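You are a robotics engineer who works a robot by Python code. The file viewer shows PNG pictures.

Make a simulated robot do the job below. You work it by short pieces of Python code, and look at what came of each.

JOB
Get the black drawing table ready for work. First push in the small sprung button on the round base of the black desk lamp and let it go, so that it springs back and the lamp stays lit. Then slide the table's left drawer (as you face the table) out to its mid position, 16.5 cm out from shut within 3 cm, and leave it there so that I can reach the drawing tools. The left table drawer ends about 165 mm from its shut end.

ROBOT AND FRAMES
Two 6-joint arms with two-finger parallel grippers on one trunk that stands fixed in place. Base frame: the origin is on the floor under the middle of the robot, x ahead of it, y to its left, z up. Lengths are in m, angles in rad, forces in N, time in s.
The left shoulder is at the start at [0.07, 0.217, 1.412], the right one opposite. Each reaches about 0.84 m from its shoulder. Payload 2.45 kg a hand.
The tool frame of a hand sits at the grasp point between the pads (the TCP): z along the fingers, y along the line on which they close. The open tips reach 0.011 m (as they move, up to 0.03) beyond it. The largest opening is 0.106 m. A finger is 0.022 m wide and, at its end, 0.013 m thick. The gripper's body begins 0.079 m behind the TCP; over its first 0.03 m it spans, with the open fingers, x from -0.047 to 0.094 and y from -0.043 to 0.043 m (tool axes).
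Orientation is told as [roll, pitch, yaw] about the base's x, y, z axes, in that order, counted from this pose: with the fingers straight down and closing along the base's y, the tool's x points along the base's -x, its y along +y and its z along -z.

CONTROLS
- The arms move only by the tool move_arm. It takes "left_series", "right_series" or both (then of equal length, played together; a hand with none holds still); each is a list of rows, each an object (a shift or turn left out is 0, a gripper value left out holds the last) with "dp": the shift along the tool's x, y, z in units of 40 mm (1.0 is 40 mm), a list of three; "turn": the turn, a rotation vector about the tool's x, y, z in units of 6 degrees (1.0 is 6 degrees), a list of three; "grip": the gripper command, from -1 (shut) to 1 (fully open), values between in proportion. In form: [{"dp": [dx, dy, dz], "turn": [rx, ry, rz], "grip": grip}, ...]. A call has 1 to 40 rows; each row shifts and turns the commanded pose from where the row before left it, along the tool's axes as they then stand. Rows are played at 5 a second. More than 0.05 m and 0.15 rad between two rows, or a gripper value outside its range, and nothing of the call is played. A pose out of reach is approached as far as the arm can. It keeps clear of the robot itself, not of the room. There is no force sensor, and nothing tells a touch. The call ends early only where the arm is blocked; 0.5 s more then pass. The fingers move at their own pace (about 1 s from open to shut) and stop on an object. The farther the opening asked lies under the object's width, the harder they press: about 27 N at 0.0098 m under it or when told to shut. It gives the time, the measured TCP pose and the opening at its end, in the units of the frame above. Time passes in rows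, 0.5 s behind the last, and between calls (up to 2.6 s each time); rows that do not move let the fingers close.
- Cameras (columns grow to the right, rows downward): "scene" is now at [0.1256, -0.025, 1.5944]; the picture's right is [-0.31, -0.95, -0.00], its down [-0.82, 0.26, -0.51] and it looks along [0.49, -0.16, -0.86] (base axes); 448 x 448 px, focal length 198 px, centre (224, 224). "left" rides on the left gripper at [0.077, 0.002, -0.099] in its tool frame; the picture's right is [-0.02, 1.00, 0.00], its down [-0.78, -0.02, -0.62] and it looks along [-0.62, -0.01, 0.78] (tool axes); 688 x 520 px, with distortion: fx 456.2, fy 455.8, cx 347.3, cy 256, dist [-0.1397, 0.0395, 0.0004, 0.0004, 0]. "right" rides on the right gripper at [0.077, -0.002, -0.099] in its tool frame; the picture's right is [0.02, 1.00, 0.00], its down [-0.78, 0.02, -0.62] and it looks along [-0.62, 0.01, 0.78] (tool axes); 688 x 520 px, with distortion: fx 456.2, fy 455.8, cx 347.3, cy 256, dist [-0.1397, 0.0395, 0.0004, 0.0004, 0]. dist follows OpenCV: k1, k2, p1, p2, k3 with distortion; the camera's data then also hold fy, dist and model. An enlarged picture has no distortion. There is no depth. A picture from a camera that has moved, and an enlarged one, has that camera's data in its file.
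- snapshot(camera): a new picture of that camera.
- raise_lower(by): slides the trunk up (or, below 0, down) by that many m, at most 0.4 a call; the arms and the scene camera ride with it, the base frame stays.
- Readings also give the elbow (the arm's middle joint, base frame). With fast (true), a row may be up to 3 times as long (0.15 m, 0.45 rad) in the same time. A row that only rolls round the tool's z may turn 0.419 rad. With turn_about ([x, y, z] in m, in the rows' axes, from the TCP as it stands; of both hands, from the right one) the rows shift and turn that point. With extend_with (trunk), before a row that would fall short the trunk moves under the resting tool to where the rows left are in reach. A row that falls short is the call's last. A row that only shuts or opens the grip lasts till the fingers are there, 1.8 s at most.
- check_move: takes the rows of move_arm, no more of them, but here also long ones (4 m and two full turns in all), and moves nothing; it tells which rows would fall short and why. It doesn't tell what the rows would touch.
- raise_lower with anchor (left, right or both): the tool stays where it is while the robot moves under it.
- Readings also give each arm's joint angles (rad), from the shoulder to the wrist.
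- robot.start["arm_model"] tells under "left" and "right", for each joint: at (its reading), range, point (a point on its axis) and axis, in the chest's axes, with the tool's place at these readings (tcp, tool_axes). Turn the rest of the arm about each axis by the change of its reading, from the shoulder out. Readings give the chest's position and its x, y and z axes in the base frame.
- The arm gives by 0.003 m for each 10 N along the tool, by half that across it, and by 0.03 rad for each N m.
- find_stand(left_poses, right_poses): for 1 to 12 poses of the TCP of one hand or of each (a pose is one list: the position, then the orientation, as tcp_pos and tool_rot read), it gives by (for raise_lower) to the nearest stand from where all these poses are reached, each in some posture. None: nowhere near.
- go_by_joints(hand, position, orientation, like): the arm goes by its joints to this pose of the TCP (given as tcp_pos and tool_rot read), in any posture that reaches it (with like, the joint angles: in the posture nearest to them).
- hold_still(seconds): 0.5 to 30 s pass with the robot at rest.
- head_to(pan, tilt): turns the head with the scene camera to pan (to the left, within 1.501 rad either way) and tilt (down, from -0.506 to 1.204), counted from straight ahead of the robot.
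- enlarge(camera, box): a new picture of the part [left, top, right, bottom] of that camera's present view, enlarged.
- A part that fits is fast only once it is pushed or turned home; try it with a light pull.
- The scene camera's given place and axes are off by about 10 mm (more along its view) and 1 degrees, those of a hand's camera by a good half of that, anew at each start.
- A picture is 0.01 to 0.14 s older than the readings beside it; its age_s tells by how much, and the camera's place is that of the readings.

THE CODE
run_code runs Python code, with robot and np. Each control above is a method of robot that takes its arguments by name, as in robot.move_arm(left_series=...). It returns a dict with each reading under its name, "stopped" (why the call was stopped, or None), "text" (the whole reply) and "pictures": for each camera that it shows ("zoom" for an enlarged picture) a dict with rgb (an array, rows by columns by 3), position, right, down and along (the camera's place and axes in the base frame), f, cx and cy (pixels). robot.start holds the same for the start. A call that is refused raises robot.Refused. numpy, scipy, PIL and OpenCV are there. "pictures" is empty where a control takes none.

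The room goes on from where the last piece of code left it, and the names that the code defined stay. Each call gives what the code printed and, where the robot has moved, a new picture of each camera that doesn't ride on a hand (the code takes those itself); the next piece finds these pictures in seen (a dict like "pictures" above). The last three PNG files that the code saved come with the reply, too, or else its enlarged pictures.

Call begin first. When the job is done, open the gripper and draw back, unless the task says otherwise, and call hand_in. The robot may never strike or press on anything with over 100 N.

Request:
begin()

```text
The code runs in /workdir/runs/start0.
time: 0.0
left_tcp_pos: [0.5305, 0.2155, 0.9699]
left_tool_rot: [0.004, -0.001, 0.0]
left_width: 0.1058
left_joint angles: [0.382, 0.0, 0.0, 1.408, 0.0, -1.789, 0.0]
left_elbow: [0.2071, 0.2193, 1.146]
right_tcp_pos: [0.3132, -0.3892, 0.9699]
right_tool_rot: [0.001, 0.002, 0.001]
right_width: 0.1057
right_joint angles: [-0.689, 1.463, 0.0, 2.059, 1.119, -1.019, 0.578]
right_elbow: [0.0694, -0.5135, 1.3665]
trunk travel left (down, up): [-0.884, 0.056]
chest position: [0.0029, -0.0019, 1.4115]
chest axes: [[1.0, 0.0, -0.0023], [0.0, 1.0, 0.0011], [0.0023, -0.0011, 1.0]]
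head pan, tilt: [-0.312, 1.03]
at 0 s; pictures: scene
```

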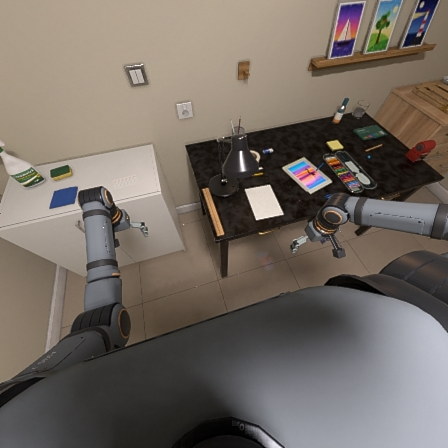

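```python
import numpy as np, json
from PIL import Image
print(robot.start.keys())
print(robot.start['arm_model'])
p=robot.start['pictures']['scene']
print({k:v for k,v in p.items() if k!='rgb'})
z=robot.enlarge(camera='scene',box=[180,110,330,280])
print(z['text'])
zz=z['pictures']['zoom']; print({k:v for k,v in zz.items() if k!='rgb'}, zz['rgb'].shape)
Image.fromarray(zz['rgb']).save('z.png')
for c in ['left','right']:
    r=robot.snapshot(camera=c); q=r['pictures'][c]
    print({k:v for k,v in q.items() if k!='rgb'})
    Image.fromarray(q['rgb']).save(c+'.png')
```

```text
dict_keys(['stopped', 'text', 'time', 'left_tcp_pos', 'left_tool_rot', 'left_width', 'left_joint angles', 'left_elbow', 'right_tcp_pos', 'right_tool_rot', 'right_width', 'right_joint angles', 'right_elbow', 'trunk travel left (down, up)', 'chest position', 'chest axes', 'head pan, tilt', 'pictures', 'arm_model'])
{'left': {'at': [0.3817, 0.00017, 0.0, 1.40848, 0.00017, -1.78896, 0.0], 'range': [[-1.15192, 2.96706], [-0.40143, 2.56563], [0.0, 0.0], [0.03491, 2.51327], [-2.86234, 2.86234], [-2.00713, 0.95993], [-3.00197, 3.00197]], 'point': [[0.0667, 0.1492, 0.0004], [0.0667, 0.2182, 0.0004], [0.1001, 0.2181, -0.0824], [0.2056, 0.218, -0.2645], [0.3128, 0.218, -0.2706], [0.5266, 0.218, -0.2224], [0.5268, 0.218, -0.2774]], 'axis': [[0.0, -1.0, 0.0011], [0.9271, 0.0004, 0.3747], [0.0, 0.0, 0.0], [0.0001, -1.0, 0.0009], [-0.9755, -0.0003, -0.22], [0.0, -1.0, 0.0011], [-0.0037, 0.0011, 1.0]], 'slides': [False, False, False, False, False, False, False], 'tcp': [0.5274, 0.2178, -0.4394], 'tool_axes': [[-1.0, 0.0, -0.0037], [0.0, 1.0, -0.0011], [0.0037, -0.0011, -1.0]]}, 'right': {'at': [-0.68993, 1.46241, 0.0, 2.05879, 1.11911, -1.01945, 0.5784], 'range': [[-1.15192, 2.96706], [-0.40143, 2.56563], [0.0, 0.0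], [0.03491, 2.51327], [-2.86234, 2.86234], [-2.00713, 0.95993], [-3.00197, 3.00197]], 'point': [[0.0667, -0.1461, 0.0008], [0.0667, -0.2152, 0.0008], [0.0606, -0.3039, -0.0065], [0.0691, -0.5111, -0.0425], [0.1518, -0.489, -0.1073], [0.3085, -0.387, -0.2217], [0.3086, -0.387, -0.2767]], 'axis': [[0.0, -1.0, 0.0011], [-0.7728, 0.0007, 0.6347], [0.0, 0.0, 0.0], [0.6309, -0.1074, 0.7684], [0.7148, 0.4655, -0.5219], [0.5468, -0.8373, 0.0021], [0.003, -0.0005, -1.0]], 'slides': [False, False, False, False, False, False, False], 'tcp': [0.3091, -0.3871, -0.4387], 'tool_axes': [[-1.0, -0.0001, -0.003], [-0.0001, 1.0, -0.0005], [0.003, -0.0005, -1.0]]}}
{'position': array([ 0.1256, -0.025 ,  1.5944]), 'right': array([-3.075e-01, -9.516e-01, -3.000e-04]), 'down': array([-0.8172,  0.2642, -0.5123]), 'along': array([ 0.4875, -0.1573, -0.8588]), 'f': 198.0, 'cx': 224.0, 'cy': 224.0, 'age_s': 0.048}
2.64 times; it has an f, cx and cy of its own
{'position': array([ 0.1256, -0.025 ,  1.5944]), 'right': array([-3.075e-01, -9.516e-01, -3.000e-04]), 'down': array([-0.8172,  0.2642, -0.5123]), 'along': array([ 0.4875, -0.1573, -0.8588]), 'f': 521.9, 'cx': 142.3, 'cy': 300.4, 'age_s': 0.048} (448, 448, 3)
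{'position': array([0.4573, 0.2175, 1.0678]), 'right': array([0.0221, 0.9998, 0.0023]), 'down': array([ 0.7828, -0.0187,  0.6219]), 'along': array([ 0.6219, -0.0119, -0.783 ]), 'f': 456.2, 'cx': 347.3, 'cy': 256.0, 'fy': 455.8, 'dist': array([-0.1397,  0.0395,  0.0004,  0.0004,  0.    ]), 'model': 'radial', 'age_s': 0.037}
{'position': array([ 0.2368, -0.3919,  1.0669]), 'right': array([-0.0222,  0.9998,  0.0016]), 'down': array([0.7846, 0.0164, 0.6198]), 'along': array([ 0.6196,  0.015 , -0.7848]), 'f': 456.2, 'cx': 347.3, 'cy': 256.0, 'fy': 455.8, 'dist': array([-0.1397,  0.0395,  0.0004,  0.0004,  0.    ]), 'model': 'radial', 'age_s': 0.048}
at 0 s; pictures: z.png, left.png, right.png
```

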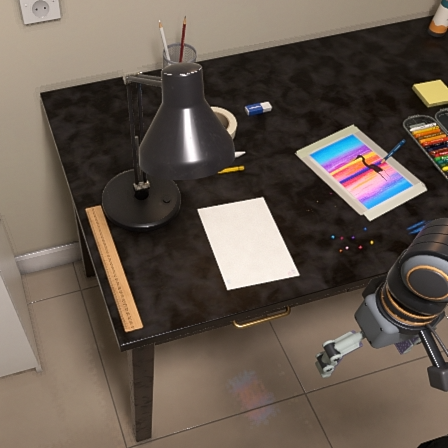

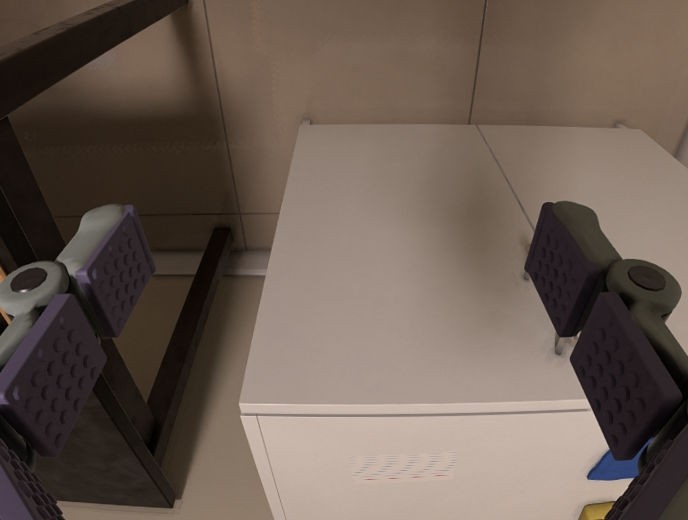

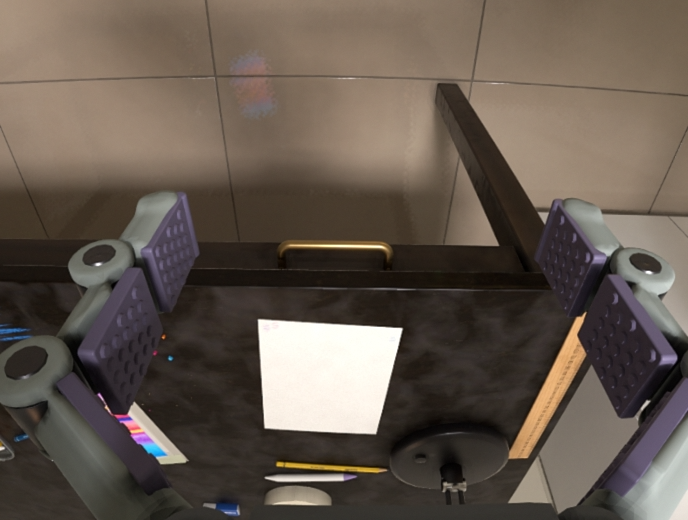

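```python
import cv2
from scipy.spatial.transform import Rotation as Rot
def ray(p,u,v):
    if 'dist' in p and p['dist'] is not None and np.any(p['dist']):
        K=np.array([[p['f'],0,p['cx']],[0,p.get('fy',p['f']),p['cy']],[0,0,1]])
        x,y=cv2.undistortPoints(np.array([[[u,v]]],float),K,np.array(p['dist']))[0,0]
    else:
        x=(u-p['cx'])/p['f']; y=(v-p['cy'])/p.get('fy',p['f'])
    d=x*np.array(p['right'])+y*np.array(p['down'])+np.array(p['along'])
    return np.array(p['position']),d/np.linalg.norm(d)
def onz(p,u,v,z):
    o,d=ray(p,u,v); return o+d*(z-o[2])/d[2]
def tri(obs):
    A=np.zeros((3,3));b=np.zeros(3)
    rs=[ray(*o) for o in obs]
    for o,d in rs:
        M=np.eye(3)-np.outer(d,d);A+=M;b+=M@o
    X=np.linalg.solve(A,b)
    return X,[float(np.linalg.norm(np.cross(X-o,d))) for o,d in rs]
def proj(p,X):
    X=np.array(X)-p['position']
    x,y,z=X@p['right'],X@p['down'],X@p['along']
    x/=z;y/=z
    if 'dist' in p and p['dist'] is not None:
        k1,k2,p1,p2,k3=p['dist'];r2=x*x+y*y;k=1+k1*r2+k2*r2*r2
        x,y=x*k+2*p1*x*y+p2*(r2+2*x*x),y*k+p1*(r2+2*y*y)+2*p2*x*y
    return p['f']*x+p['cx'],p.get('fy',p['f'])*y+p['cy']
def zoom(c,box,name,gamma=1.0):
    q=robot.enlarge(camera=c,box=box)['pictures']['zoom']
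    im=(255*(q['rgb']/255.)**gamma).astype(np.uint8)
    Image.fromarray(im).save(name); print(name,q['rgb'].shape,q['f'],q['cx'],q['cy'])
    return q
def snap(c,name,gamma=1.0):
    q=robot.snapshot(camera=c)['pictures'][c]
    im=(255*(q['rgb']/255.)**gamma).astype(np.uint8)
    Image.fromarray(im).save(name); return q
z1=zoom('scene',[200,150,270,220],'z1.png',0.6)
z2=zoom('right',[380,400,520,506],'z2.png',0.6)
z3=zoom('right',[260,200,420,320],'z3.png',0.6)
```

```text
z1.png (448, 448, 3) 1267.4 153.6 473.6
z2.png (516, 688, 3) 1966.1 -123.0 -630.2
z3.png (516, 688, 3) 1945.1 375.5 240.7
at 0 s; pictures: z1.png, z2.png, z3.png
```

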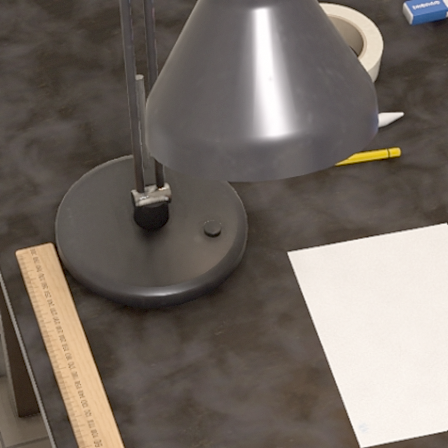

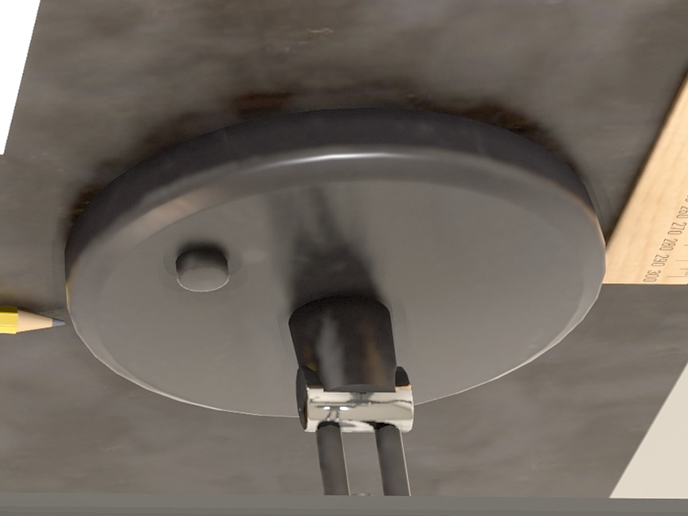

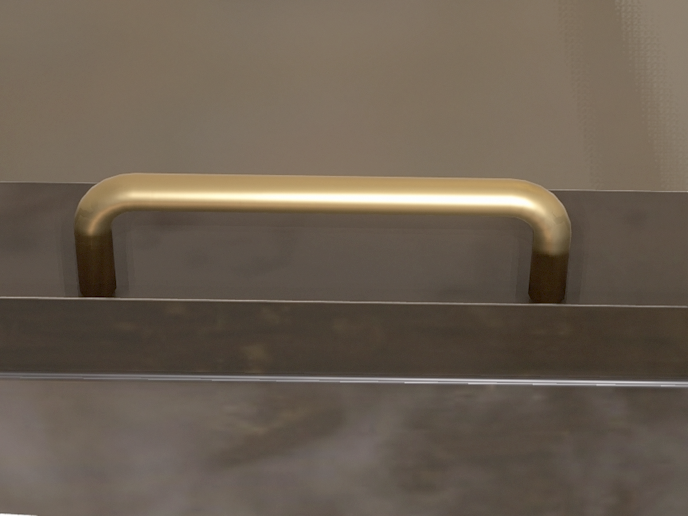

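```python
print('button',tri([(z1,212.5,227),(z2,203,276)]))
S=zz
R0=robot.snapshot(camera='right')['pictures']['right']
print('paper near-left',tri([(S,227,289),(R0,402.5,328)]))
print('paper near-right',tri([(S,299.5,275),(R0,258,319)]))
print('paper far-left',tri([(S,197,208),(R0,377,434)]))
print('paper far-right',tri([(S,263.5,197),(R0,264.5,429)]))
z4=zoom('scene',[245,215,295,255],'z4.png',0.6)
z5=zoom('scene',[200,110,290,200],'z5.png',0.6)
print(robot.check_move.__doc__)
```

```text
button (array([ 0.7924197 , -0.28900622,  0.78772821]), [0.005410062769036915, 0.005410062769036621])
paper near-left (array([ 0.56757032, -0.33252517,  0.76518016]), [0.003949889875983982, 0.003949889875983819])
paper near-right (array([ 0.55202961, -0.47188269,  0.77057095]), [0.004226035162882716, 0.004226035162882615])
paper far-left (array([ 0.76672052, -0.34652892,  0.76640052]), [0.006419794004660073, 0.0064197940046599265])
paper far-right (array([ 0.75073726, -0.48724529,  0.77013884]), [0.00577881545083702, 0.005778815450837329])
z4.png (448, 448, 3) 1774.3 -188.2 125.4
z5.png (448, 448, 3) 985.7 119.5 567.5
None
at 0 s; pictures: z4.png, z5.png
```

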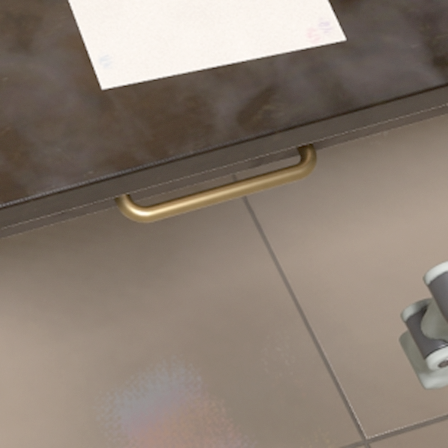

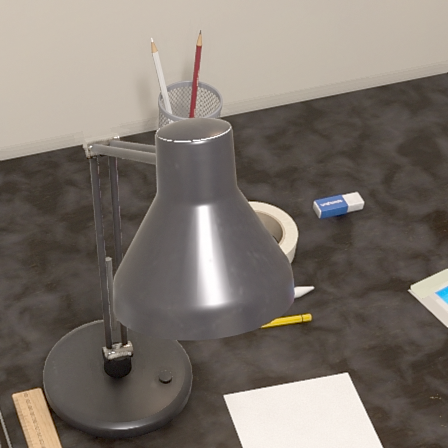

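```python
print('handle L',tri([(z4,140,214),(z3,545,203)]))
print('handle R',tri([(z4,305,168),(z3,105,200)]))
Rb=np.diag([-1.,1,-1])
def rpy2R(r): return Rot.from_euler('xyz',r).as_matrix()@Rb
def R2rpy(R): return Rot.from_matrix(R@Rb).as_euler('xyz')
last=dict(robot.start)
def upd(r):
    for k,v in r.items():
        if k!='pictures': last[k]=v
    return r
def pose(h): return np.array(last[h+'_tcp_pos']),rpy2R(last[h+'_tool_rot'])
def rows_to(p0,R0_,p1,R1,step=0.03,astep=0.1,grip=None,n=None):
    rv=Rot.from_matrix(R0_.T@R1).as_rotvec()
    if n is None: n=max(1,int(np.ceil(max(np.linalg.norm(p1-p0)/step,np.linalg.norm(rv)/astep))))
    rows=[];R=R0_.copy()
    for i in range(n):
        row={'dp':(R.T@(p1-p0)/n/0.04).tolist(),'turn':(rv/n/np.radians(6)).tolist()}
        if grip is not None: row['grip']=grip
        rows.append(row);R=R@Rot.from_rotvec(rv/n).as_matrix()
    return rows
def show(h):
    print('t',last['time'],h,np.round(last[h+'_tcp_pos'],4),np.round(last[h+'_tool_rot'],3),'w',last[h+'_width'],'q',last[h+'_joint angles'],'elbow',last[h+'_elbow'],'chest',last['chest position'],'stopped',last['stopped'])
def plan(h,wps,step=0.03,astep=0.1,grip=None):
    p,R=pose(h);rows=[]
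    for p1,R1 in wps:
        p1=np.array(p1,float)
        if R1 is None: R1=R
        R1=np.array(R1)
        if R1.shape==(3,): R1=rpy2R(R1)
        rows+=rows_to(p,R,p1,R1,step,astep,grip);p,R=p1,R1
    return rows
def go(h,wps,step=0.03,astep=0.1,grip=None):
    rows=plan(h,wps,step,astep,grip)
    for i in range(0,len(rows),40):
        r=upd(robot.move_arm(**{h+'_series':rows[i:i+40]}))
        if r['stopped']: print(r['text']);break
    show(h);return r
def chk(h,wps,step=0.3,astep=0.6):
    r=robot.check_move(**{h+'_series':plan(h,wps,step,astep)});print(r['text']);return r
chk('right',[([0.33,-0.42,1.0],[0,-0.7,0])])
```

```text
handle L (array([ 0.51646514, -0.34636887,  0.70132174]), [0.0029057285286494907, 0.002905728528649417])
handle R (array([ 0.51674534, -0.45004732,  0.70043263]), [0.0015134164046776664, 0.0015134164046778664])
right hand would fall short: row 1, 2 (row 1: the arm can't take that pose from this posture; short by 0.023 m and 0.332 rad; the last pose is in reach with the trunk moved by -0.6 m; with extend_with the robot looks for a place from which the rows are in reach)
at 0 s; pictures: scene
```

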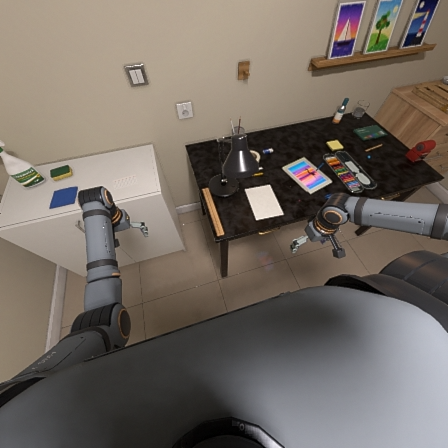

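```python
from scipy.optimize import least_squares
AM=robot.start['arm_model']
def fk(h,q,chest=None,pts=False):
    m=AM[h];T=np.eye(4);P=[]
    for i in range(7):
        a=np.array(m['axis'][i]);pt=np.array(m['point'][i])
        P.append(T[:3,:3]@pt+T[:3,3])
        if np.linalg.norm(a)<.5: continue
        Rr=Rot.from_rotvec(a/np.linalg.norm(a)*(q[i]-m['at'][i])).as_matrix()
        E=np.eye(4);E[:3,:3]=Rr;E[:3,3]=pt-Rr@pt;T=T@E
    p=T[:3,:3]@np.array(m['tcp'])+T[:3,3];R=T[:3,:3]@np.array(m['tool_axes']).T
    C=np.array(last['chest axes']).T;c=np.array(last['chest position'] if chest is None else chest)
    if pts: return C@p+c,C@R,[C@x+c for x in P]
    return C@p+c,C@R
print(fk('right',last['right_joint angles']),pose('right'))
idx=[0,1,3,4,5,6]
def ik(h,p,R,cz=None,q0=None,n=12):
    rg=np.array(AM[h]['range'])[idx];c=np.array(last['chest position']);
    if cz is not None:c[2]=cz
    R=np.array(R); 
    if R.shape==(3,):R=rpy2R(R)
    def f(x):
        q=np.zeros(7);q[idx]=x;pp,RR=fk(h,q,c)
        return np.r_[pp-p,0.3*Rot.from_matrix(RR.T@R).as_rotvec()]
    sols=[];rng=np.random.default_rng(0)
    for k in range(n):
        x0=np.clip(np.array(q0)[idx],rg[:,0]+1e-3,rg[:,1]-1e-3) if (k==0 and q0 is not None) else rng.uniform(rg[:,0],rg[:,1])
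        s=least_squares(f,x0,bounds=(rg[:,0],rg[:,1]),max_nfev=40)
        if np.linalg.norm(s.fun)<1e-3 and not any(np.abs(s.x-t[idx]).max()<.05 for t in sols):
            q=np.zeros(7);q[idx]=s.x;sols.append(q)
    return sols
import time
t=time.time()
for cz in [1.41,1.25,1.1]:
  for name,p,r in [('btn45',[.792,-.289,.80],[0,-.78,0]),('btn30',[.792,-.289,.80],[0,-1.0,0]),('btn side',[.792,-.289,.80],[0,-.7,0.7]),('handle45',[.516,-.40,.70],[0,-.9,0])]:
    for s in ik('right',np.array(p),r,cz,n=6): print(cz,name,np.round(s,2))
print(time.time()-t)
```

```text
(array([ 0.31154648, -0.38849948,  0.97198813]), array([[-1.00000439e+00, -1.09593817e-03,  2.08034680e-03],
       [-1.09098447e-03,  1.00000004e+00,  4.46019501e-04],
       [-2.08088450e-03,  4.44044716e-04, -1.00000561e+00]])) (array([ 0.3132, -0.3892,  0.9699]), array([[-9.99997500e-01, -9.97999336e-04, -2.00099667e-03],
       [-9.99997833e-04,  9.99999002e-01,  9.97999336e-04],
       [ 1.99999867e-03,  9.99997833e-04, -9.99997500e-01]]))
1.25 handle45 [-0.14  0.46  0.    1.29 -2.3   0.3   2.72]
1.25 handle45 [-0.14  0.46  0.    1.29  0.85 -0.3  -0.42]
1.1 btn45 [ 0.89  0.13  0.    0.82  0.17 -0.94 -0.11]
1.1 btn30 [ 0.73  0.14  0.    0.98  0.21 -0.72 -0.12]
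1.1 handle45 [-0.34  0.85  0.    1.83  0.5  -0.54  0.39]
3.470201015472412
at 0 s; pictures: none, as the robot has not moved
```

```python
L0=robot.snapshot(camera='left')['pictures']['left']
S0=robot.start['pictures']['scene']
print('cab top corner',tri([(S0,161,192),(L0,240,405)]))
print('cab foot',onz(L0,303,123,0),onz(S0,185,250,0))
print('table corner',onz(S,120,345,0.766),onz(S,41,93,0.766))
print('table edge by right cam',onz(R0,200,285,0.766),onz(R0,540,288,0.766))
print('handle',onz(R0,335,245,0.70))
for cz in [1.2,1.15,1.1,1.05]:
  for name,p,r in [('btn40',[.792,-.289,.79],[0,-.7,0]),('btn45',[.792,-.289,.79],[0,-.8,0]),('btn55',[.792,-.289,.79],[0,-.95,0]),('hand',[.516,-.40,.70],[np.pi/2,0,0])]:
    for s in ik('right',np.array(p),r,cz,n=5): print(cz,name,np.round(s,2))
```

```text
cab top corner (array([0.88412171, 0.086909  , 0.78182761]), [0.006501334402273754, 0.006501334402273853])
cab foot [0.88581368 0.10177229 0.        ] [0.88449494 0.08662248 0.        ]
table corner [ 0.52100306 -0.11133247  0.766     ] [ 1.22810194 -0.12310387  0.766     ]
table edge by right cam [ 0.5103422  -0.51779473  0.766     ] [ 0.50795591 -0.20909699  0.766     ]
handle [ 0.51261974 -0.39756949  0.7       ]
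1.2 btn55 [ 0.88  0.12  0.    0.39  0.35 -0.35 -0.33]
1.15 btn40 [ 1.02  0.12  0.    0.43  0.16 -0.76 -0.16]
1.15 btn45 [ 0.89  0.13  0.    0.62  0.19 -0.72 -0.15]
1.15 btn55 [ 0.77  0.13  0.    0.75  0.23 -0.59 -0.17]
1.1 btn40 [ 0.97  0.13  0.    0.68  0.15 -0.96 -0.12]
1.1 btn45 [ 0.87  0.13  0.    0.81  0.17 -0.89 -0.12]
1.1 btn55 [ 0.76  0.14  0.    0.93  0.2  -0.75 -0.12]
1.05 btn40 [ 0.99  0.13  0.    0.8   0.14 -1.1  -0.1 ]
1.05 btn45 [ 0.9   0.14  0.    0.92  0.16 -1.03 -0.1 ]
1.05 btn55 [ 0.78  0.15  0.    1.05  0.19 -0.88 -0.1 ]
at 0 s; pictures: none, as the robot has not moved
```

```python
r=upd(robot.raise_lower(by=-0.27));print(r['text'])
for p,rr in [([0.45,-0.45,0.92],[0,-0.9,0]),([0.45,-0.45,0.90],[0,-0.6,0]),([0.5,-0.5,0.90],[0,-0.7,0.4])]:
    print(p,rr,[np.round(s,2) for s in ik('right',np.array(p),rr,q0=last['right_joint angles'],n=4)])
chk('right',[([0.36,-0.42,0.85],[0,-0.2,0]),([0.48,-0.45,0.90],[0,-0.7,0.3])],0.05,0.15)
```

```text
time: 3.7
left_tcp_pos: [0.5333, 0.2157, 0.6999]
left_tool_rot: [0.004, -0.001, 0.0]
left_width: 0.1058
left_joint angles: [0.384, 0.0, 0.0, 1.41, -0.002, -1.794, 0.0]
left_elbow: [0.2076, 0.2165, 0.8763]
right_tcp_pos: [0.314, -0.3878, 0.6999]
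right_tool_rot: [0.001, 0.002, 0.001]
right_width: 0.1057
right_joint angles: [-0.688, 1.466, 0.0, 2.059, 1.122, -1.021, 0.579]
right_elbow: [0.073, -0.5138, 1.0983]
trunk travel left (down, up): [-0.614, 0.326]
chest position: [0.0037, -0.001, 1.1411]
chest axes: [[1.0, -0.0001, -0.0028], [0.0001, 1.0, 0.0009], [0.0028, -0.001, 1.0]]
head pan, tilt: [-0.312, 1.03]
[0.45, -0.45, 0.92] [0, -0.9, 0] []
[0.45, -0.45, 0.9] [0, -0.6, 0] []
[0.5, -0.5, 0.9] [0, -0.7, 0.4] []
right hand would fall short: row 1, 2, 3, 4, 5, 6 (row 1: the arm can't take that pose from this posture; short by 0.038 m and 0.052 rad; the last pose is in reach with the trunk moved by 0.15 m; with extend_with the robot looks for a place from which the rows are in reach)
at 4 s; pictures: scene
```

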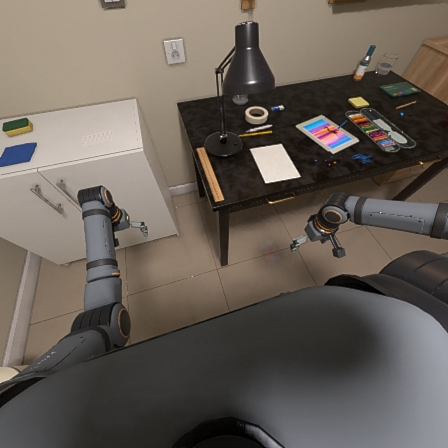

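```python
z6=zoom('scene',[175,15,325,165],'z6.png',0.6)
z7=zoom('scene',[195,115,255,175],'z7.png',0.6)
z8=zoom('scene',[205,150,325,230],'z8.png',0.6)
print(z6['position'])
```

```text
z6.png (448, 448, 3) 591.4 146.3 624.2
z7.png (448, 448, 3) 1478.6 216.5 813.9
z8.png (448, 448, 3) 739.3 70.9 350.9
[ 0.1256 -0.0245  1.3237]
at 4 s; pictures: z6.png, z7.png, z8.png
```

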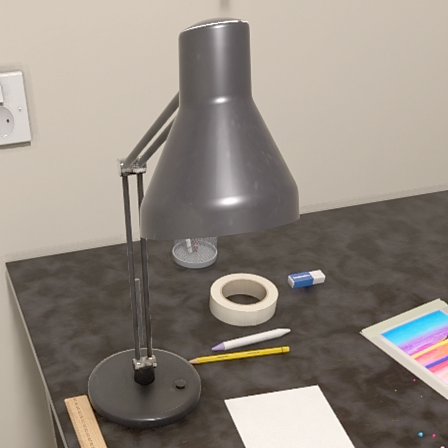

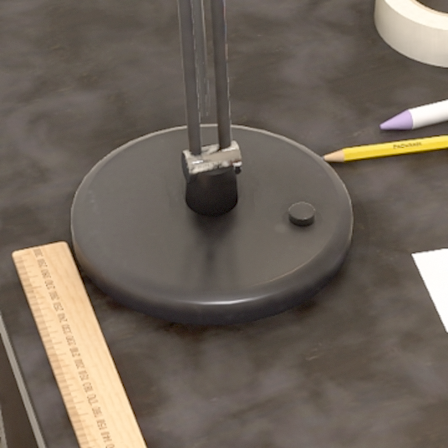

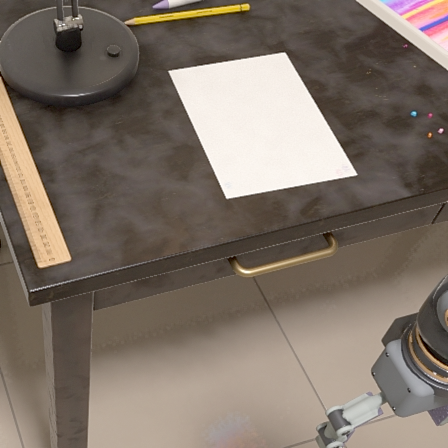

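```python
print('button',tri([(z1,212.5,227),(z7,301.5,210.5)]),tri([(z2,203,276),(z7,301.5,210.5)]))
print('shade top',tri([(z5,194,132),(z6,214,27)]))
print('rim L',tri([(z5,114,300),(z6,141,224)]))
print('rim R',tri([(z5,294,283),(z6,299,210)]))
print('rim front',tri([(z5,208,336),(z6,226,236)]))
print('elbow joint',tri([(z5,102,147),(z6,132,168)]))
print('base joint',tri([(z5,117,352),(z6,145,363)]))
print('paper NL',tri([(S,227,289),(z8,226.5,198)]),tri([(R0,402.5,328),(z8,226.5,198)]))
print('handle',tri([(z8,245,272),(z3,545,203)]),tri([(z8,331,250),(z3,105,200)]))
for p,rr in [([0.45,-0.33,0.88],[0,-0.5,0]),([0.5,-0.33,0.88],[0,-0.75,0]),([0.6,-0.33,0.88],[0,-0.8,0]),([0.7,-0.3,0.86],[0,-0.8,0]),([0.38,-0.33,0.8],[0,-0.3,0])]:
    print(p,rr,[np.round(s,2) for s in ik('right',np.array(p),rr,q0=last['right_joint angles'],n=4)])
```

```text
button (array([ 0.8193853 , -0.30173431,  0.76166835]), [0.0007691108585563475, 0.0007691108585563628]) (array([ 0.78485132, -0.28689898,  0.78845358]), [0.0012007057671261894, 0.0012007057671261823])
shade top (array([ 0.66929322, -0.25216188,  1.1779391 ]), [0.0006835127055989559, 0.0006835127055992284])
rim L (array([ 0.64576061, -0.18828032,  1.06792155]), [0.00035402017535660123, 0.00035402017535651433])
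rim R (array([ 0.61651795, -0.31954427,  1.07284419]), [0.000421438068487261, 0.0004214380684873001])
rim front (array([ 0.57680746, -0.23568141,  1.08331339]), [0.0002733887843366131, 0.0002733887843365786])
elbow joint (array([ 0.90357861, -0.25867219,  1.00260211]), [0.0002998391956614508, 0.0002998391956614814])
base joint (array([ 0.84909307, -0.25601113,  0.7841696 ]), [0.00031690130536359164, 0.000316901305363639])
paper NL (array([ 0.58695151, -0.34637225,  0.73597043]), [0.00020725373559933417, 0.00020725373559946281]) (array([ 0.56447806, -0.3305311 ,  0.76415671]), [0.0003789536879181431, 0.0003789536879182994])
handle (array([ 0.51760811, -0.34443215,  0.69548391]), [5.108102698387641e-05, 5.108102698402615e-05]) (array([ 0.5219309 , -0.45031738,  0.68895523]), [0.0016366305318686928, 0.0016366305318684154])
[0.45, -0.33, 0.88] [0, -0.5, 0] []
[0.5, -0.33, 0.88] [0, -0.75, 0] [array([-0.25,  1.32,  0.  ,  2.25,  0.69, -0.96,  0.84])]
[0.6, -0.33, 0.88] [0, -0.8, 0] [array([ 0.21,  0.55,  0.  ,  1.91,  0.47, -1.28,  0.18])]
[0.7, -0.3, 0.86] [0, -0.8, 0] [array([ 0.52,  0.24,  0.  ,  1.48,  0.24, -1.2 , -0.02])]
[0.38, -0.33, 0.8] [0, -0.3, 0] []
at 4 s; pictures: none, as the robot has not moved
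```

```python
W=[([0.33,-0.30,0.70],[0,0,0]),([0.40,-0.29,0.78],[0,-0.35,0]),([0.47,-0.29,0.86],[0,-0.7,0])]
chk('right',W,0.04,0.12)
for p,rr in W: print([np.round(s,2) for s in ik('right',np.array(p),rr,q0=last['right_joint angles'],n=3)])
```

```text
every row is in reach
[array([-0.33,  0.58,  0.  ,  2.13,  0.55, -1.71,  0.3 ])]
[array([-0.3 ,  0.77,  0.  ,  2.3 ,  0.59, -1.5 ,  0.48])]
[array([-0.23,  0.94,  0.  ,  2.35,  0.54, -1.25,  0.64])]
at 4 s; pictures: scene
```

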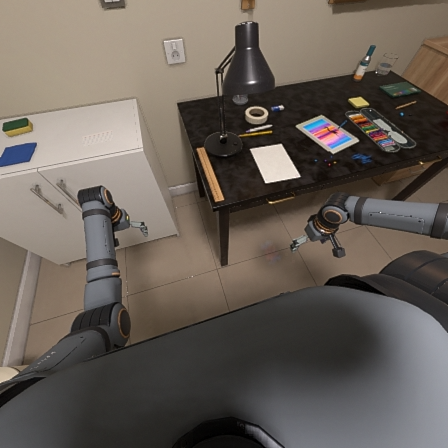

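```python
go('right',W,0.025,0.08,grip=-1)
R1=snap('right','r1.png',0.7)
print({k:v for k,v in R1.items() if k!='rgb'})
```

```text
t 8.0 right [ 0.4672 -0.2911  0.86  ] [ 0.002 -0.702 -0.002] w 0.0 q [-0.257, 1.026, 0.0, 2.374, 0.553, -1.208, 0.719] elbow [0.0587, -0.4686, 0.9848] chest [0.0033, -0.0008, 1.1414] stopped None
{'position': array([ 0.3439, -0.2932,  0.8857]), 'right': array([-0.0158,  0.9998, -0.0112]), 'down': array([0.1975, 0.0141, 0.9802]), 'along': array([ 0.9801,  0.0132, -0.1977]), 'f': 456.2, 'cx': 347.3, 'cy': 256.0, 'fy': 455.8, 'dist': array([-0.1397,  0.0395,  0.0004,  0.0004,  0.    ]), 'model': 'radial', 'age_s': 0.046}
at 8 s; pictures: scene, r1.png
```

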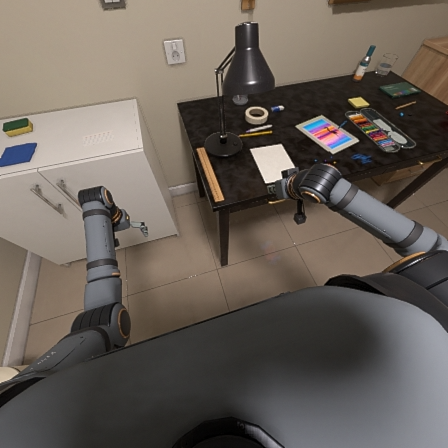

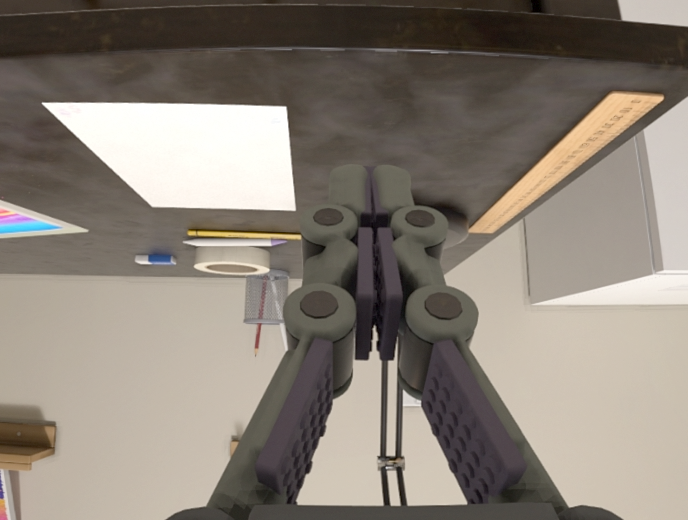

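```python
z9=zoom('scene',[255,145,355,245],'z9.png',0.7)
p,R=pose('right')
print(proj(z9,p),proj(z9,p+R[:,2]*0.03),proj(z9,R1['position']))
print(proj(S0,[0.3132,-0.3892,0.97]),proj(S0,R0['position']))
print(proj(R1,p),proj(R1,p+R[:,2]*0.03),proj(R1,p+R[:,2]*0.03+R[:,0]*0.011),proj(R1,p+R[:,2]*0.02+R[:,0]*0.011))
z10=zoom('right',[300,140,460,260],'z10.png',0.7)
```

```text
z9.png (448, 448, 3) 887.1 -138.9 353.9
(np.float64(78.30515527198051), np.float64(189.82684786266316)) (np.float64(60.036706138673594), np.float64(191.63066415295114)) (np.float64(179.52720552865028), np.float64(311.220975890948))
(np.float64(307.55951602443275), np.float64(244.33589509788615)) (np.float64(334.43828469896744), np.float64(252.89024330125318))
(np.float64(348.89103562222164), np.float64(253.06964356855846)) (np.float64(348.5544217793661), np.float64(196.87866151448645)) (np.float64(349.3428167412919), np.float64(166.8458212922983)) (np.float64(349.49445583523345), np.float64(182.40900068517482))
z10.png (516, 688, 3) 1925.9 202.8 499.1
at 8 s; pictures: z9.png, z10.png
```

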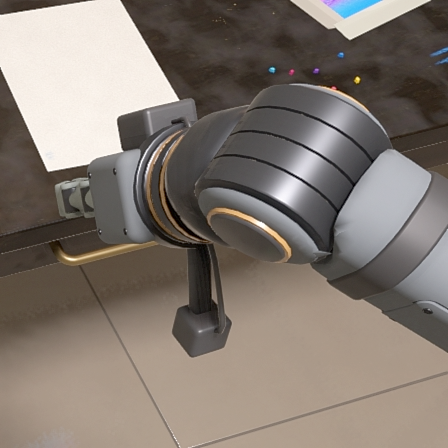

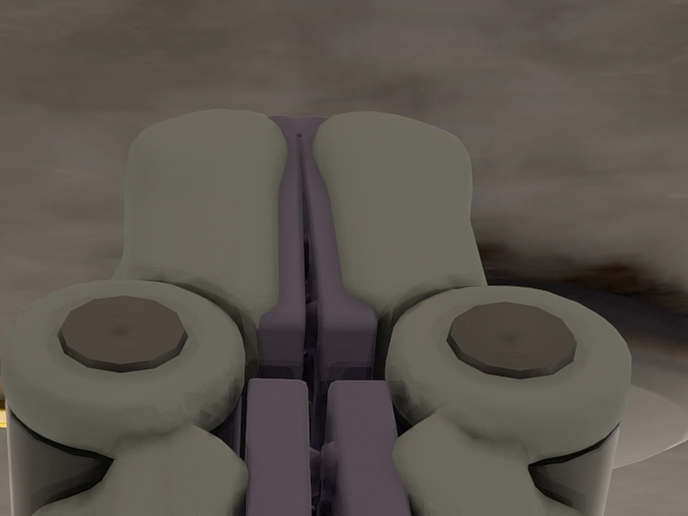

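```python
W2=[([0.56,-0.29,0.87],[0,-0.85,0])]
chk('right',W2+[([0.62,-0.36,0.85],None),([0.68,-0.29,0.84],None),([0.775,-0.29,0.84],None),([0.775,-0.29,0.81],None)],0.04,0.12)
go('right',W2,0.025,0.08,grip=1)
robot.hold_still(seconds=0.5)
R2=snap('right','r2.png',0.7)
u,v=proj(R2,[0.79,-0.289,0.788]);print(u,v)
Z2=zoom('right',[int(u)-60,int(v)-45,int(u)+80,int(v)+60],'z.png',0.6)
```

```text
every row is in reach
t 9.4 right [ 0.5605 -0.29    0.8706] [-0.006 -0.846  0.01 ] w 0.1059 q [0.033, 0.489, 0.0, 2.124, 0.346, -1.264, 0.255] elbow [0.1082, -0.3548, 0.8824] chest [0.0026, 0.0006, 1.1407] stopped None
346.0351202711411 165.89637203368864
z.png (516, 688, 3) 2191.6 301.5 664.9
at 10 s; pictures: scene, r2.png, z.png
```

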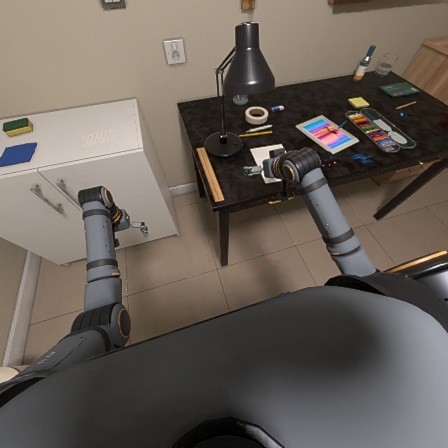

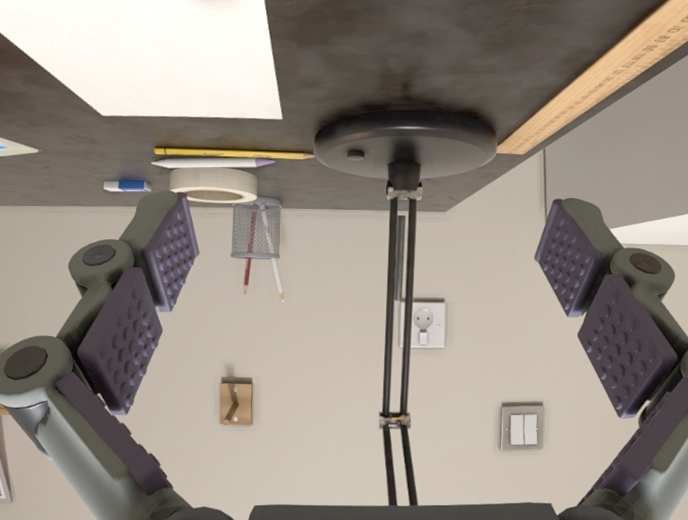

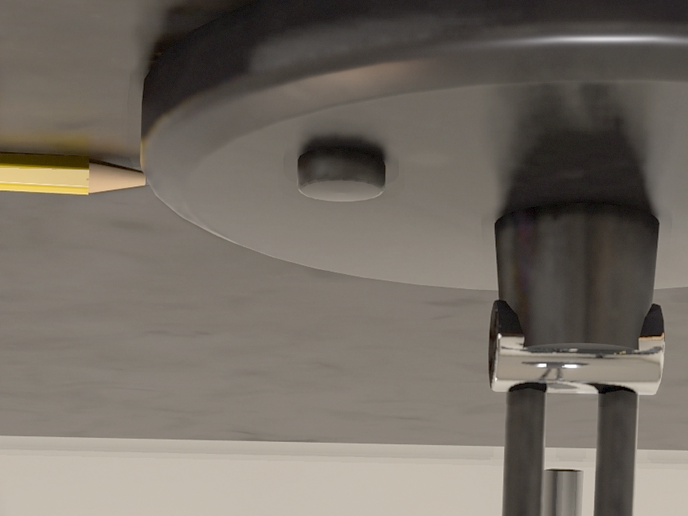

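```python
B=np.array([0.79,-0.287,0.781])
def lookB(name):
    upd(robot.hold_still(seconds=0.5))
    q=robot.snapshot(camera='right')['pictures']['right']
    u,v=proj(q,B)
    return q,zoom('right',[int(u)-70,max(0,int(v)-55),int(u)+90,max(0,int(v)-55)+120],name,0.6),pose('right')
go('right',[([0.66,-0.37,0.86],[0,-0.85,0])],0.025,0.08)
R3,Z3,P3=lookB('a.png')
go('right',[([0.68,-0.29,0.86],[0,-0.85,0])],0.025,0.08)
R4,Z4,P4=lookB('b.png')
```

```text
t 11.7 right [ 0.659  -0.3711  0.8597] [ 0.008 -0.85  -0.009] w 0.1059 q [0.342, 0.522, 0.0, 1.625, 0.508, -1.107, 0.035] elbow [0.1835, -0.3649, 0.9122] chest [0.003, 0.0005, 1.1407] stopped None
a.png (516, 688, 3) 1804.2 -288.2 751.0
t 13.6 right [ 0.6807 -0.29    0.8622] [ 0.005 -0.851 -0.01 ] w 0.1059 q [0.412, 0.237, 0.0, 1.628, 0.229, -1.185, 0.021] elbow [0.2101, -0.2857, 0.8897] chest [0.0024, -0.0005, 1.1417] stopped None
b.png (516, 688, 3) 1861.1 286.1 840.0
at 14 s; pictures: scene, a.png, b.png
```

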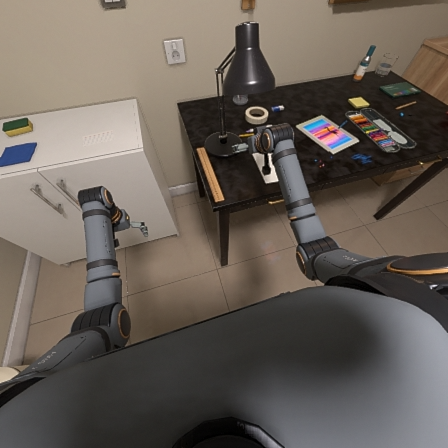

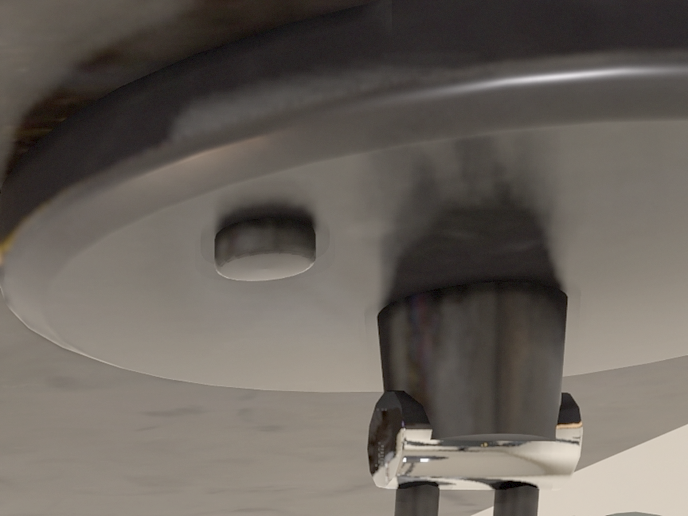

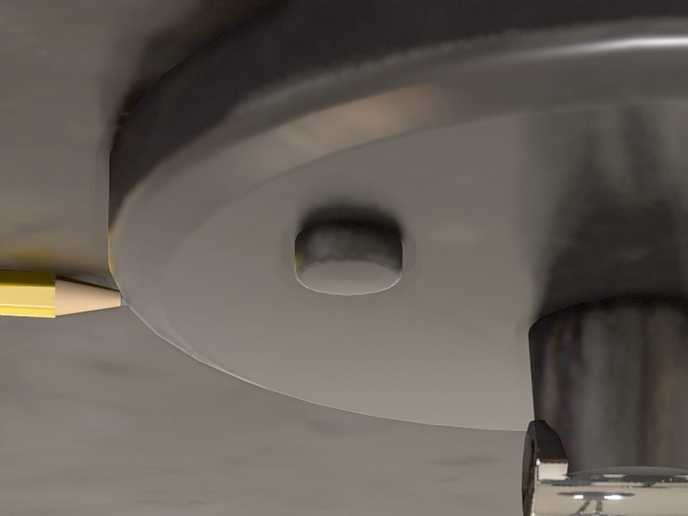

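```python
obsB=[(z2,203,276),(Z2,342,188),(Z3,266,266),(Z4,349,277.5)]
print(tri(obsB));print(tri(obsB[1:]));print(tri(obsB[2:]));print(tri([obsB[0],obsB[3]]))
for q,dpx in [(Z2,87),(Z3,100),(Z4,108)]:
    X=tri(obsB)[0];print(dpx/q['f']*((X-q['position'])@q['along']))
# finger symmetric mid points in tool frame
pz,Rz=np.array([0.4672,-0.2911,0.86]),rpy2R([0.002,-0.702,-0.002])
def tray(q,u,v,p,R):
    o,d=ray(q,u,v);return R.T@(o-p),R.T@d
for nm,(q,a,b) in {'pin1':(z10,(122,330),(512,337)),'pin2':(R1,(318,305),(443,305)),'tip':(z10,(230,110),(370,112))}.items():
    o,d1=tray(q,*a,pz,Rz);_,d2=tray(q,*b,pz,Rz)
    for x in [0.011,0.014]:
        A=o+d1*(x-o[0])/d1[0];Bq=o+d2*(x-o[0])/d2[0]
        print(nm,x,np.round(A,4),np.round(Bq,4),np.round((A+Bq)/2,4))
```

```text
(array([ 0.81626932, -0.28083281,  0.77391349]), [0.0024547319142240154, 0.00019708751874696935, 0.0018238614132161286, 0.0017046589673057582])
(array([ 0.82450743, -0.27995629,  0.77212021]), [0.0007452018696405912, 0.0002451063589845315, 0.0005069422012246968])
(array([ 0.82544102, -0.27955529,  0.77209874]), [6.329678036343885e-05, 6.329678036337987e-05])
(array([ 0.80444563, -0.28151175,  0.77847294]), [0.0015711091130105057, 0.0015711091130104478])
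0.015333622736303378
0.015900467851306214
0.015408582203088134
pin1 0.011 [ 0.011  -0.0057  0.0017] [0.011  0.0187 0.0017] [0.011  0.0065 0.0017]
pin1 0.014 [ 0.014  -0.0056 -0.0029] [ 0.014   0.0178 -0.0029] [ 0.014   0.0061 -0.0029]
pin2 0.011 [ 0.011  -0.0068 -0.0317] [ 0.011   0.0194 -0.0312] [ 0.011   0.0063 -0.0315]
pin2 0.014 [ 0.014  -0.0066 -0.0347] [ 0.014   0.0184 -0.0343] [ 0.014   0.0059 -0.0345]
tip 0.011 [0.011  0.0014 0.0317] [0.011  0.0119 0.0318] [0.011  0.0066 0.0318]
tip 0.014 [0.014  0.0012 0.0258] [0.014  0.0112 0.0259] [0.014  0.0062 0.0259]
at 14 s; pictures: none, as the robot has not moved
```

```python
def sub(q,u,v,w=4):
    g=cv2.cvtColor(q['rgb'],cv2.COLOR_RGB2GRAY)
    c=cv2.cornerSubPix(g,np.array([[[u,v]]],np.float32),(w,w),(-1,-1),(3,40,0.01))[0,0]
    return (float(c[0]),float(c[1]))
# (picture, camera, shot id, point, u, v)
O=[]
def add(q,cam,shot,d,refine=True):
    for k,(u,v) in d.items():
        if refine:u,v=sub(q,u,v)
        O.append((q,cam,shot,k,u,v))
add(R0,'r',0,dict(NL=(402.5,328),NR=(258,319),FL=(377,434),FR=(264.5,429)))
add(S,'s',1,dict(NL=(227,289),NR=(299.5,275),FL=(197,208),FR=(263.5,197)))
add(z8,'s',2,dict(NL=(226.5,198),NR=(357,175),FL=(168.5,70.5),FR=(287,53)))
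add(R1,'r',3,dict(NL=(286.5,106.5),NR=(41.5,102.5),FL=(295.5,210.5),FR=(151.5,206.5)))
add(R2,'r',4,dict(FL=(282,119),FR=(104,116)))
add(z2,'r',0,dict(B=(203,276),P=(65,323)),False)
add(z1,'s',1,dict(B=(212.5,227)),False)
add(z7,'s',2,dict(B=(301.5,210.5),P=(323,158)),False)
add(Z2,'r',4,dict(B=(342,188)),False)
add(Z3,'r',5,dict(B=(266,266)),False)
add(Z4,'r',6,dict(B=(349,277.5)),False)
add(z3,'r',0,dict(HL=(545,203),HR=(105,200)),False)
add(z4,'s',1,dict(HL=(140,214),HR=(305,168)),False)
add(z8,'s',2,dict(HL=(245,272),HR=(331,250)),False)
def corr(q,e,n=None):
    A=np.array([q['right'],q['down'],q['along']]).T
    e=np.array(e)+(0 if n is None else n)
    A2=A@Rot.from_rotvec(e[3:]).as_matrix()
    d={k:v for k,v in q.items()}
    d['position']=np.array(q['position'])+A@e[:3];d['right'],d['down'],d['along']=A2.T
    return d
def BA():
    names=sorted({o[3] for o in O});shots=sorted({o[2] for o in O})
    X0=np.array([tri([(o[0],o[4],o[5]) for o in O if o[3]==k])[0] for k in names])
    def un(x): return {'r':x[:6],'s':x[6:12]},dict(zip(shots,x[12:12+6*len(shots)].reshape(-1,6))),dict(zip(names,x[12+6*len(shots):].reshape(-1,3)))
    def f(x):
        E,N,X=un(x);res=[]
        for q,cam,shot,k,u,v in O:
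            uu,vv=proj(corr(q,E[cam],N[shot]),X[k]);s=max(0.7,q['f']*(0.004 if k[0]=='H' else 0.0012))
            res+=[(uu-u)/s,(vv-v)/s]
        res+=list(E['r']/np.r_[[.004]*3,[.008]*3])+list(E['s']/np.r_[.007,.007,.012,[.013]*3])
        for s in shots: res+=list(N[s]/np.r_[[.001]*3,[.003]*3])
        for (q,a,b,x_) in [(z10,(122,330),(512,337),.013),(R1,(318,305),(443,305),.013),(z10,(230,110),(370,112),.011)]:
            qq=corr(q,E['r']);o,d1=tray(qq,*a,pz,Rz);_,d2=tray(qq,*b,pz,Rz)
            res.append(((o+d1*(x_-o[0])/d1[0])[1]+(o+d2*(x_-o[0])/d2[0])[1])/2/0.0005)
        zs=[X[k][2] for k in ['NL','NR','FL','FR']];res+=list((zs-np.mean(zs))/0.001)
        return np.array(res)
    s=least_squares(f,np.r_[np.zeros(12+6*len(shots)),X0.ravel()])
    E,N,X=un(s.x);cov=np.linalg.inv(s.jac.T@s.jac);_,_,SX=un(np.sqrt(np.diag(cov)))
    print('cost',s.cost,len(s.fun)-len(s.x));print({k:np.round(v,4) for k,v in E.items()})
    for k in names:print(k,np.round(X[k],4),np.round(SX[k],4))
    return E,N,X
E,N,X=BA()
for sh in N: print(sh,np.round(N[sh],4))
```

```text
cost 4.895412426881964 47
{'r': array([-0.0059,  0.0012, -0.0027, -0.0014, -0.0031,  0.0003]), 's': array([-0.0028,  0.0035, -0.012 ,  0.0055, -0.0073, -0.0096])}
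B [ 0.8186 -0.2875  0.7749] [0.0044 0.0014 0.0037]
FL [ 0.7939 -0.3489  0.7497] [0.0045 0.0015 0.0039]
FR [ 0.7838 -0.4971  0.7497] [0.0043 0.0023 0.004 ]
HL [ 0.5349 -0.349   0.6782] [0.0051 0.0022 0.007 ]
HR [ 0.5418 -0.4613  0.6692] [0.0058 0.0033 0.0084]
NL [ 0.5846 -0.3341  0.7493] [0.0032 0.0012 0.0038]
NR [ 0.5748 -0.4824  0.7493] [0.003  0.002  0.0039]
P [ 0.8805 -0.3234  0.7599] [0.0059 0.0017 0.0043]
0 [ 0.0001  0.0003 -0.     -0.0014  0.0005  0.0003]
1 [-0.      0.      0.     -0.0003 -0.0005 -0.0001]
2 [-0.      0.     -0.0001  0.0006  0.0001 -0.0004]
3 [-0.      0.0003  0.0001 -0.      0.0002 -0.0001]
4 [ 0.0002  0.0001 -0.0001 -0.0003  0.0002  0.0007]
5 [ 0.0002 -0.0002 -0.0001  0.0007  0.0006 -0.    ]
6 [-0.0005 -0.0004 -0.0001  0.0009 -0.0012 -0.0004]
at 14 s; pictures: none, as the robot has not moved
```

```python
B=X['B'].copy()
o,d=tray(corr(z10,E['r']),300,112,pz,Rz);print('tip',o+d*(0.011-o[0])/d[0],o+d*(0.009-o[0])/d[0])
tipT=np.array([0.010,0,0.029])
Rp=rpy2R([0,-0.85,0])
def tcp_for(t): return np.array(t)-Rp@tipT
print(tcp_for(B),[np.round(s,2) for s in ik('right',tcp_for(B)-[0,0,.01],Rp,q0=last['right_joint angles'],n=1)])
chk('right',[(tcp_for(B+[-0.05,0,0.025]),Rp),(tcp_for(B+[0,0,0.015]),Rp),(tcp_for(B+[0,0,-0.012]),Rp)],0.02,0.1)
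upd(robot.move_arm(right_series=[{'grip':-1}]))
go('right',[(tcp_for(B+[-0.04,0,0.025]),Rp)],0.015,0.08)
R5,Z5,P5=lookB('a.png')
snap('right','b.png',0.7)
```

```text
tip [0.011      0.00026612 0.02943638] [0.009      0.00051562 0.03335398]
[ 0.80336411 -0.28745161  0.80155694] [array([ 0.93,  0.12,  0.  ,  0.57,  0.2 , -0.65, -0.17])]
every row is in reach
t 17.2 right [ 0.7616 -0.2869  0.826 ] [ 0.009 -0.847 -0.002] w 0.0 q [0.67, 0.155, 0.0, 1.121, 0.201, -0.948, -0.089] elbow [0.2752, -0.2636, 0.9313] chest [0.0048, -0.0012, 1.1411] stopped None
a.png (516, 688, 3) 1888.7 311.1 740.1
at 18 s; pictures: scene, a.png, b.png
```

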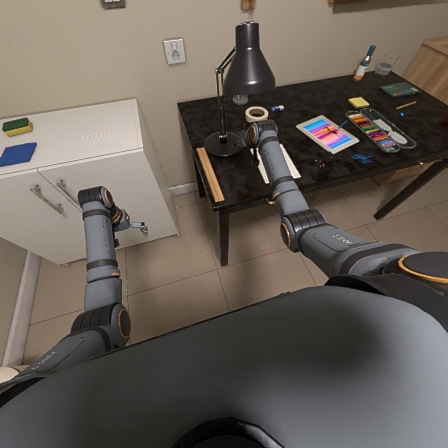

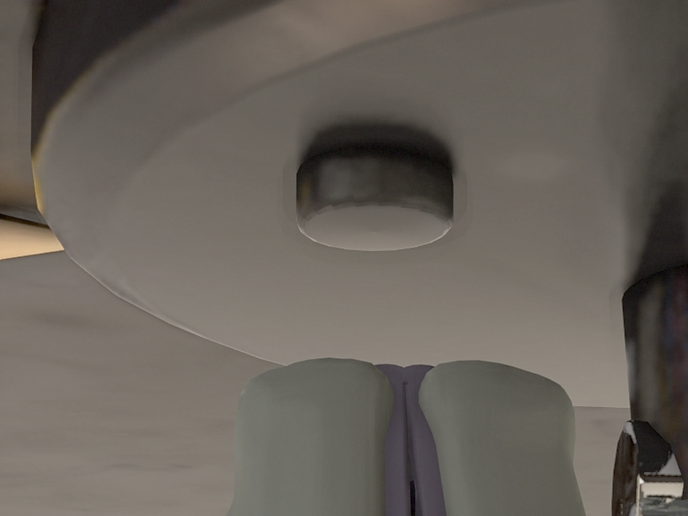

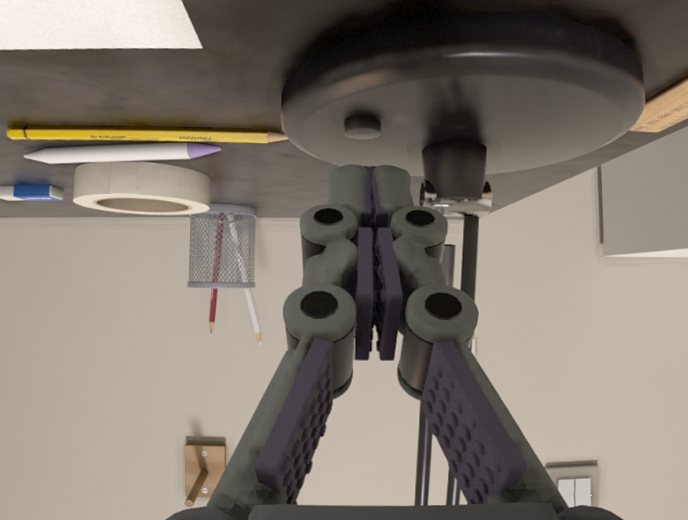

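```python
add(Z5,'r',7,dict(B=(375.5,227)),False)
add(R5,'r',7,dict(FL=(202.5,48.5)))
add(R5,'r',7,dict(P=(290,138)),False)
E,N,X=BA();B=X['B'].copy()
go('right',[(tcp_for(B+[0,0,0.015]),Rp),(tcp_for(B+[0,0,0.008]),Rp)],0.008,0.08)
R6,Z6,P6=lookB('a.png')
p,R=pose('right');print('tip',p+R@tipT)
q=corr(Z6,E['r']);print(proj(q,B),proj(q,p+R@tipT))
Zs=zoom('scene',[205,110,285,190],'b.png',0.6)
```

```text
cost 8.05667768064229 53
{'r': array([-0.0061,  0.0017, -0.003 , -0.0008, -0.0019,  0.0018]), 's': array([-0.0032,  0.0027, -0.0135,  0.0045, -0.0077, -0.0093])}
B [ 0.8191 -0.2869  0.7748] [0.0037 0.0011 0.0034]
FL [ 0.7951 -0.3485  0.7491] [0.0036 0.0013 0.0036]
FR [ 0.7846 -0.4971  0.749 ] [0.0036 0.0021 0.0038]
HL [ 0.5352 -0.3486  0.6777] [0.005  0.0021 0.0068]
HR [ 0.542  -0.4612  0.6685] [0.0057 0.0033 0.0082]
NL [ 0.5852 -0.3338  0.7488] [0.0029 0.0011 0.0036]
NR [ 0.5751 -0.4824  0.7487] [0.0027 0.0019 0.0037]
P [ 0.8835 -0.324   0.7573] [0.0046 0.0014 0.0037]
t 20.2 right [ 0.8064 -0.2874  0.8106] [-0.009 -0.853  0.003] w 0.0 q [0.883, 0.124, 0.0, 0.707, 0.176, -0.74, -0.136] elbow [0.315, -0.252, 0.9736] chest [0.0046, -0.0012, 1.1411] stopped None
a.png (516, 688, 3) 1893.0 289.8 715.7
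tip [ 0.82156702 -0.2874152   0.78379414]
(np.float64(386.8160880576121), np.float64(230.5308635135064)) (np.float64(375.587500269953), np.float64(356.38254828341053))
b.png (448, 448, 3) 1108.9 106.4 638.4
at 21 s; pictures: scene, a.png, b.png
```

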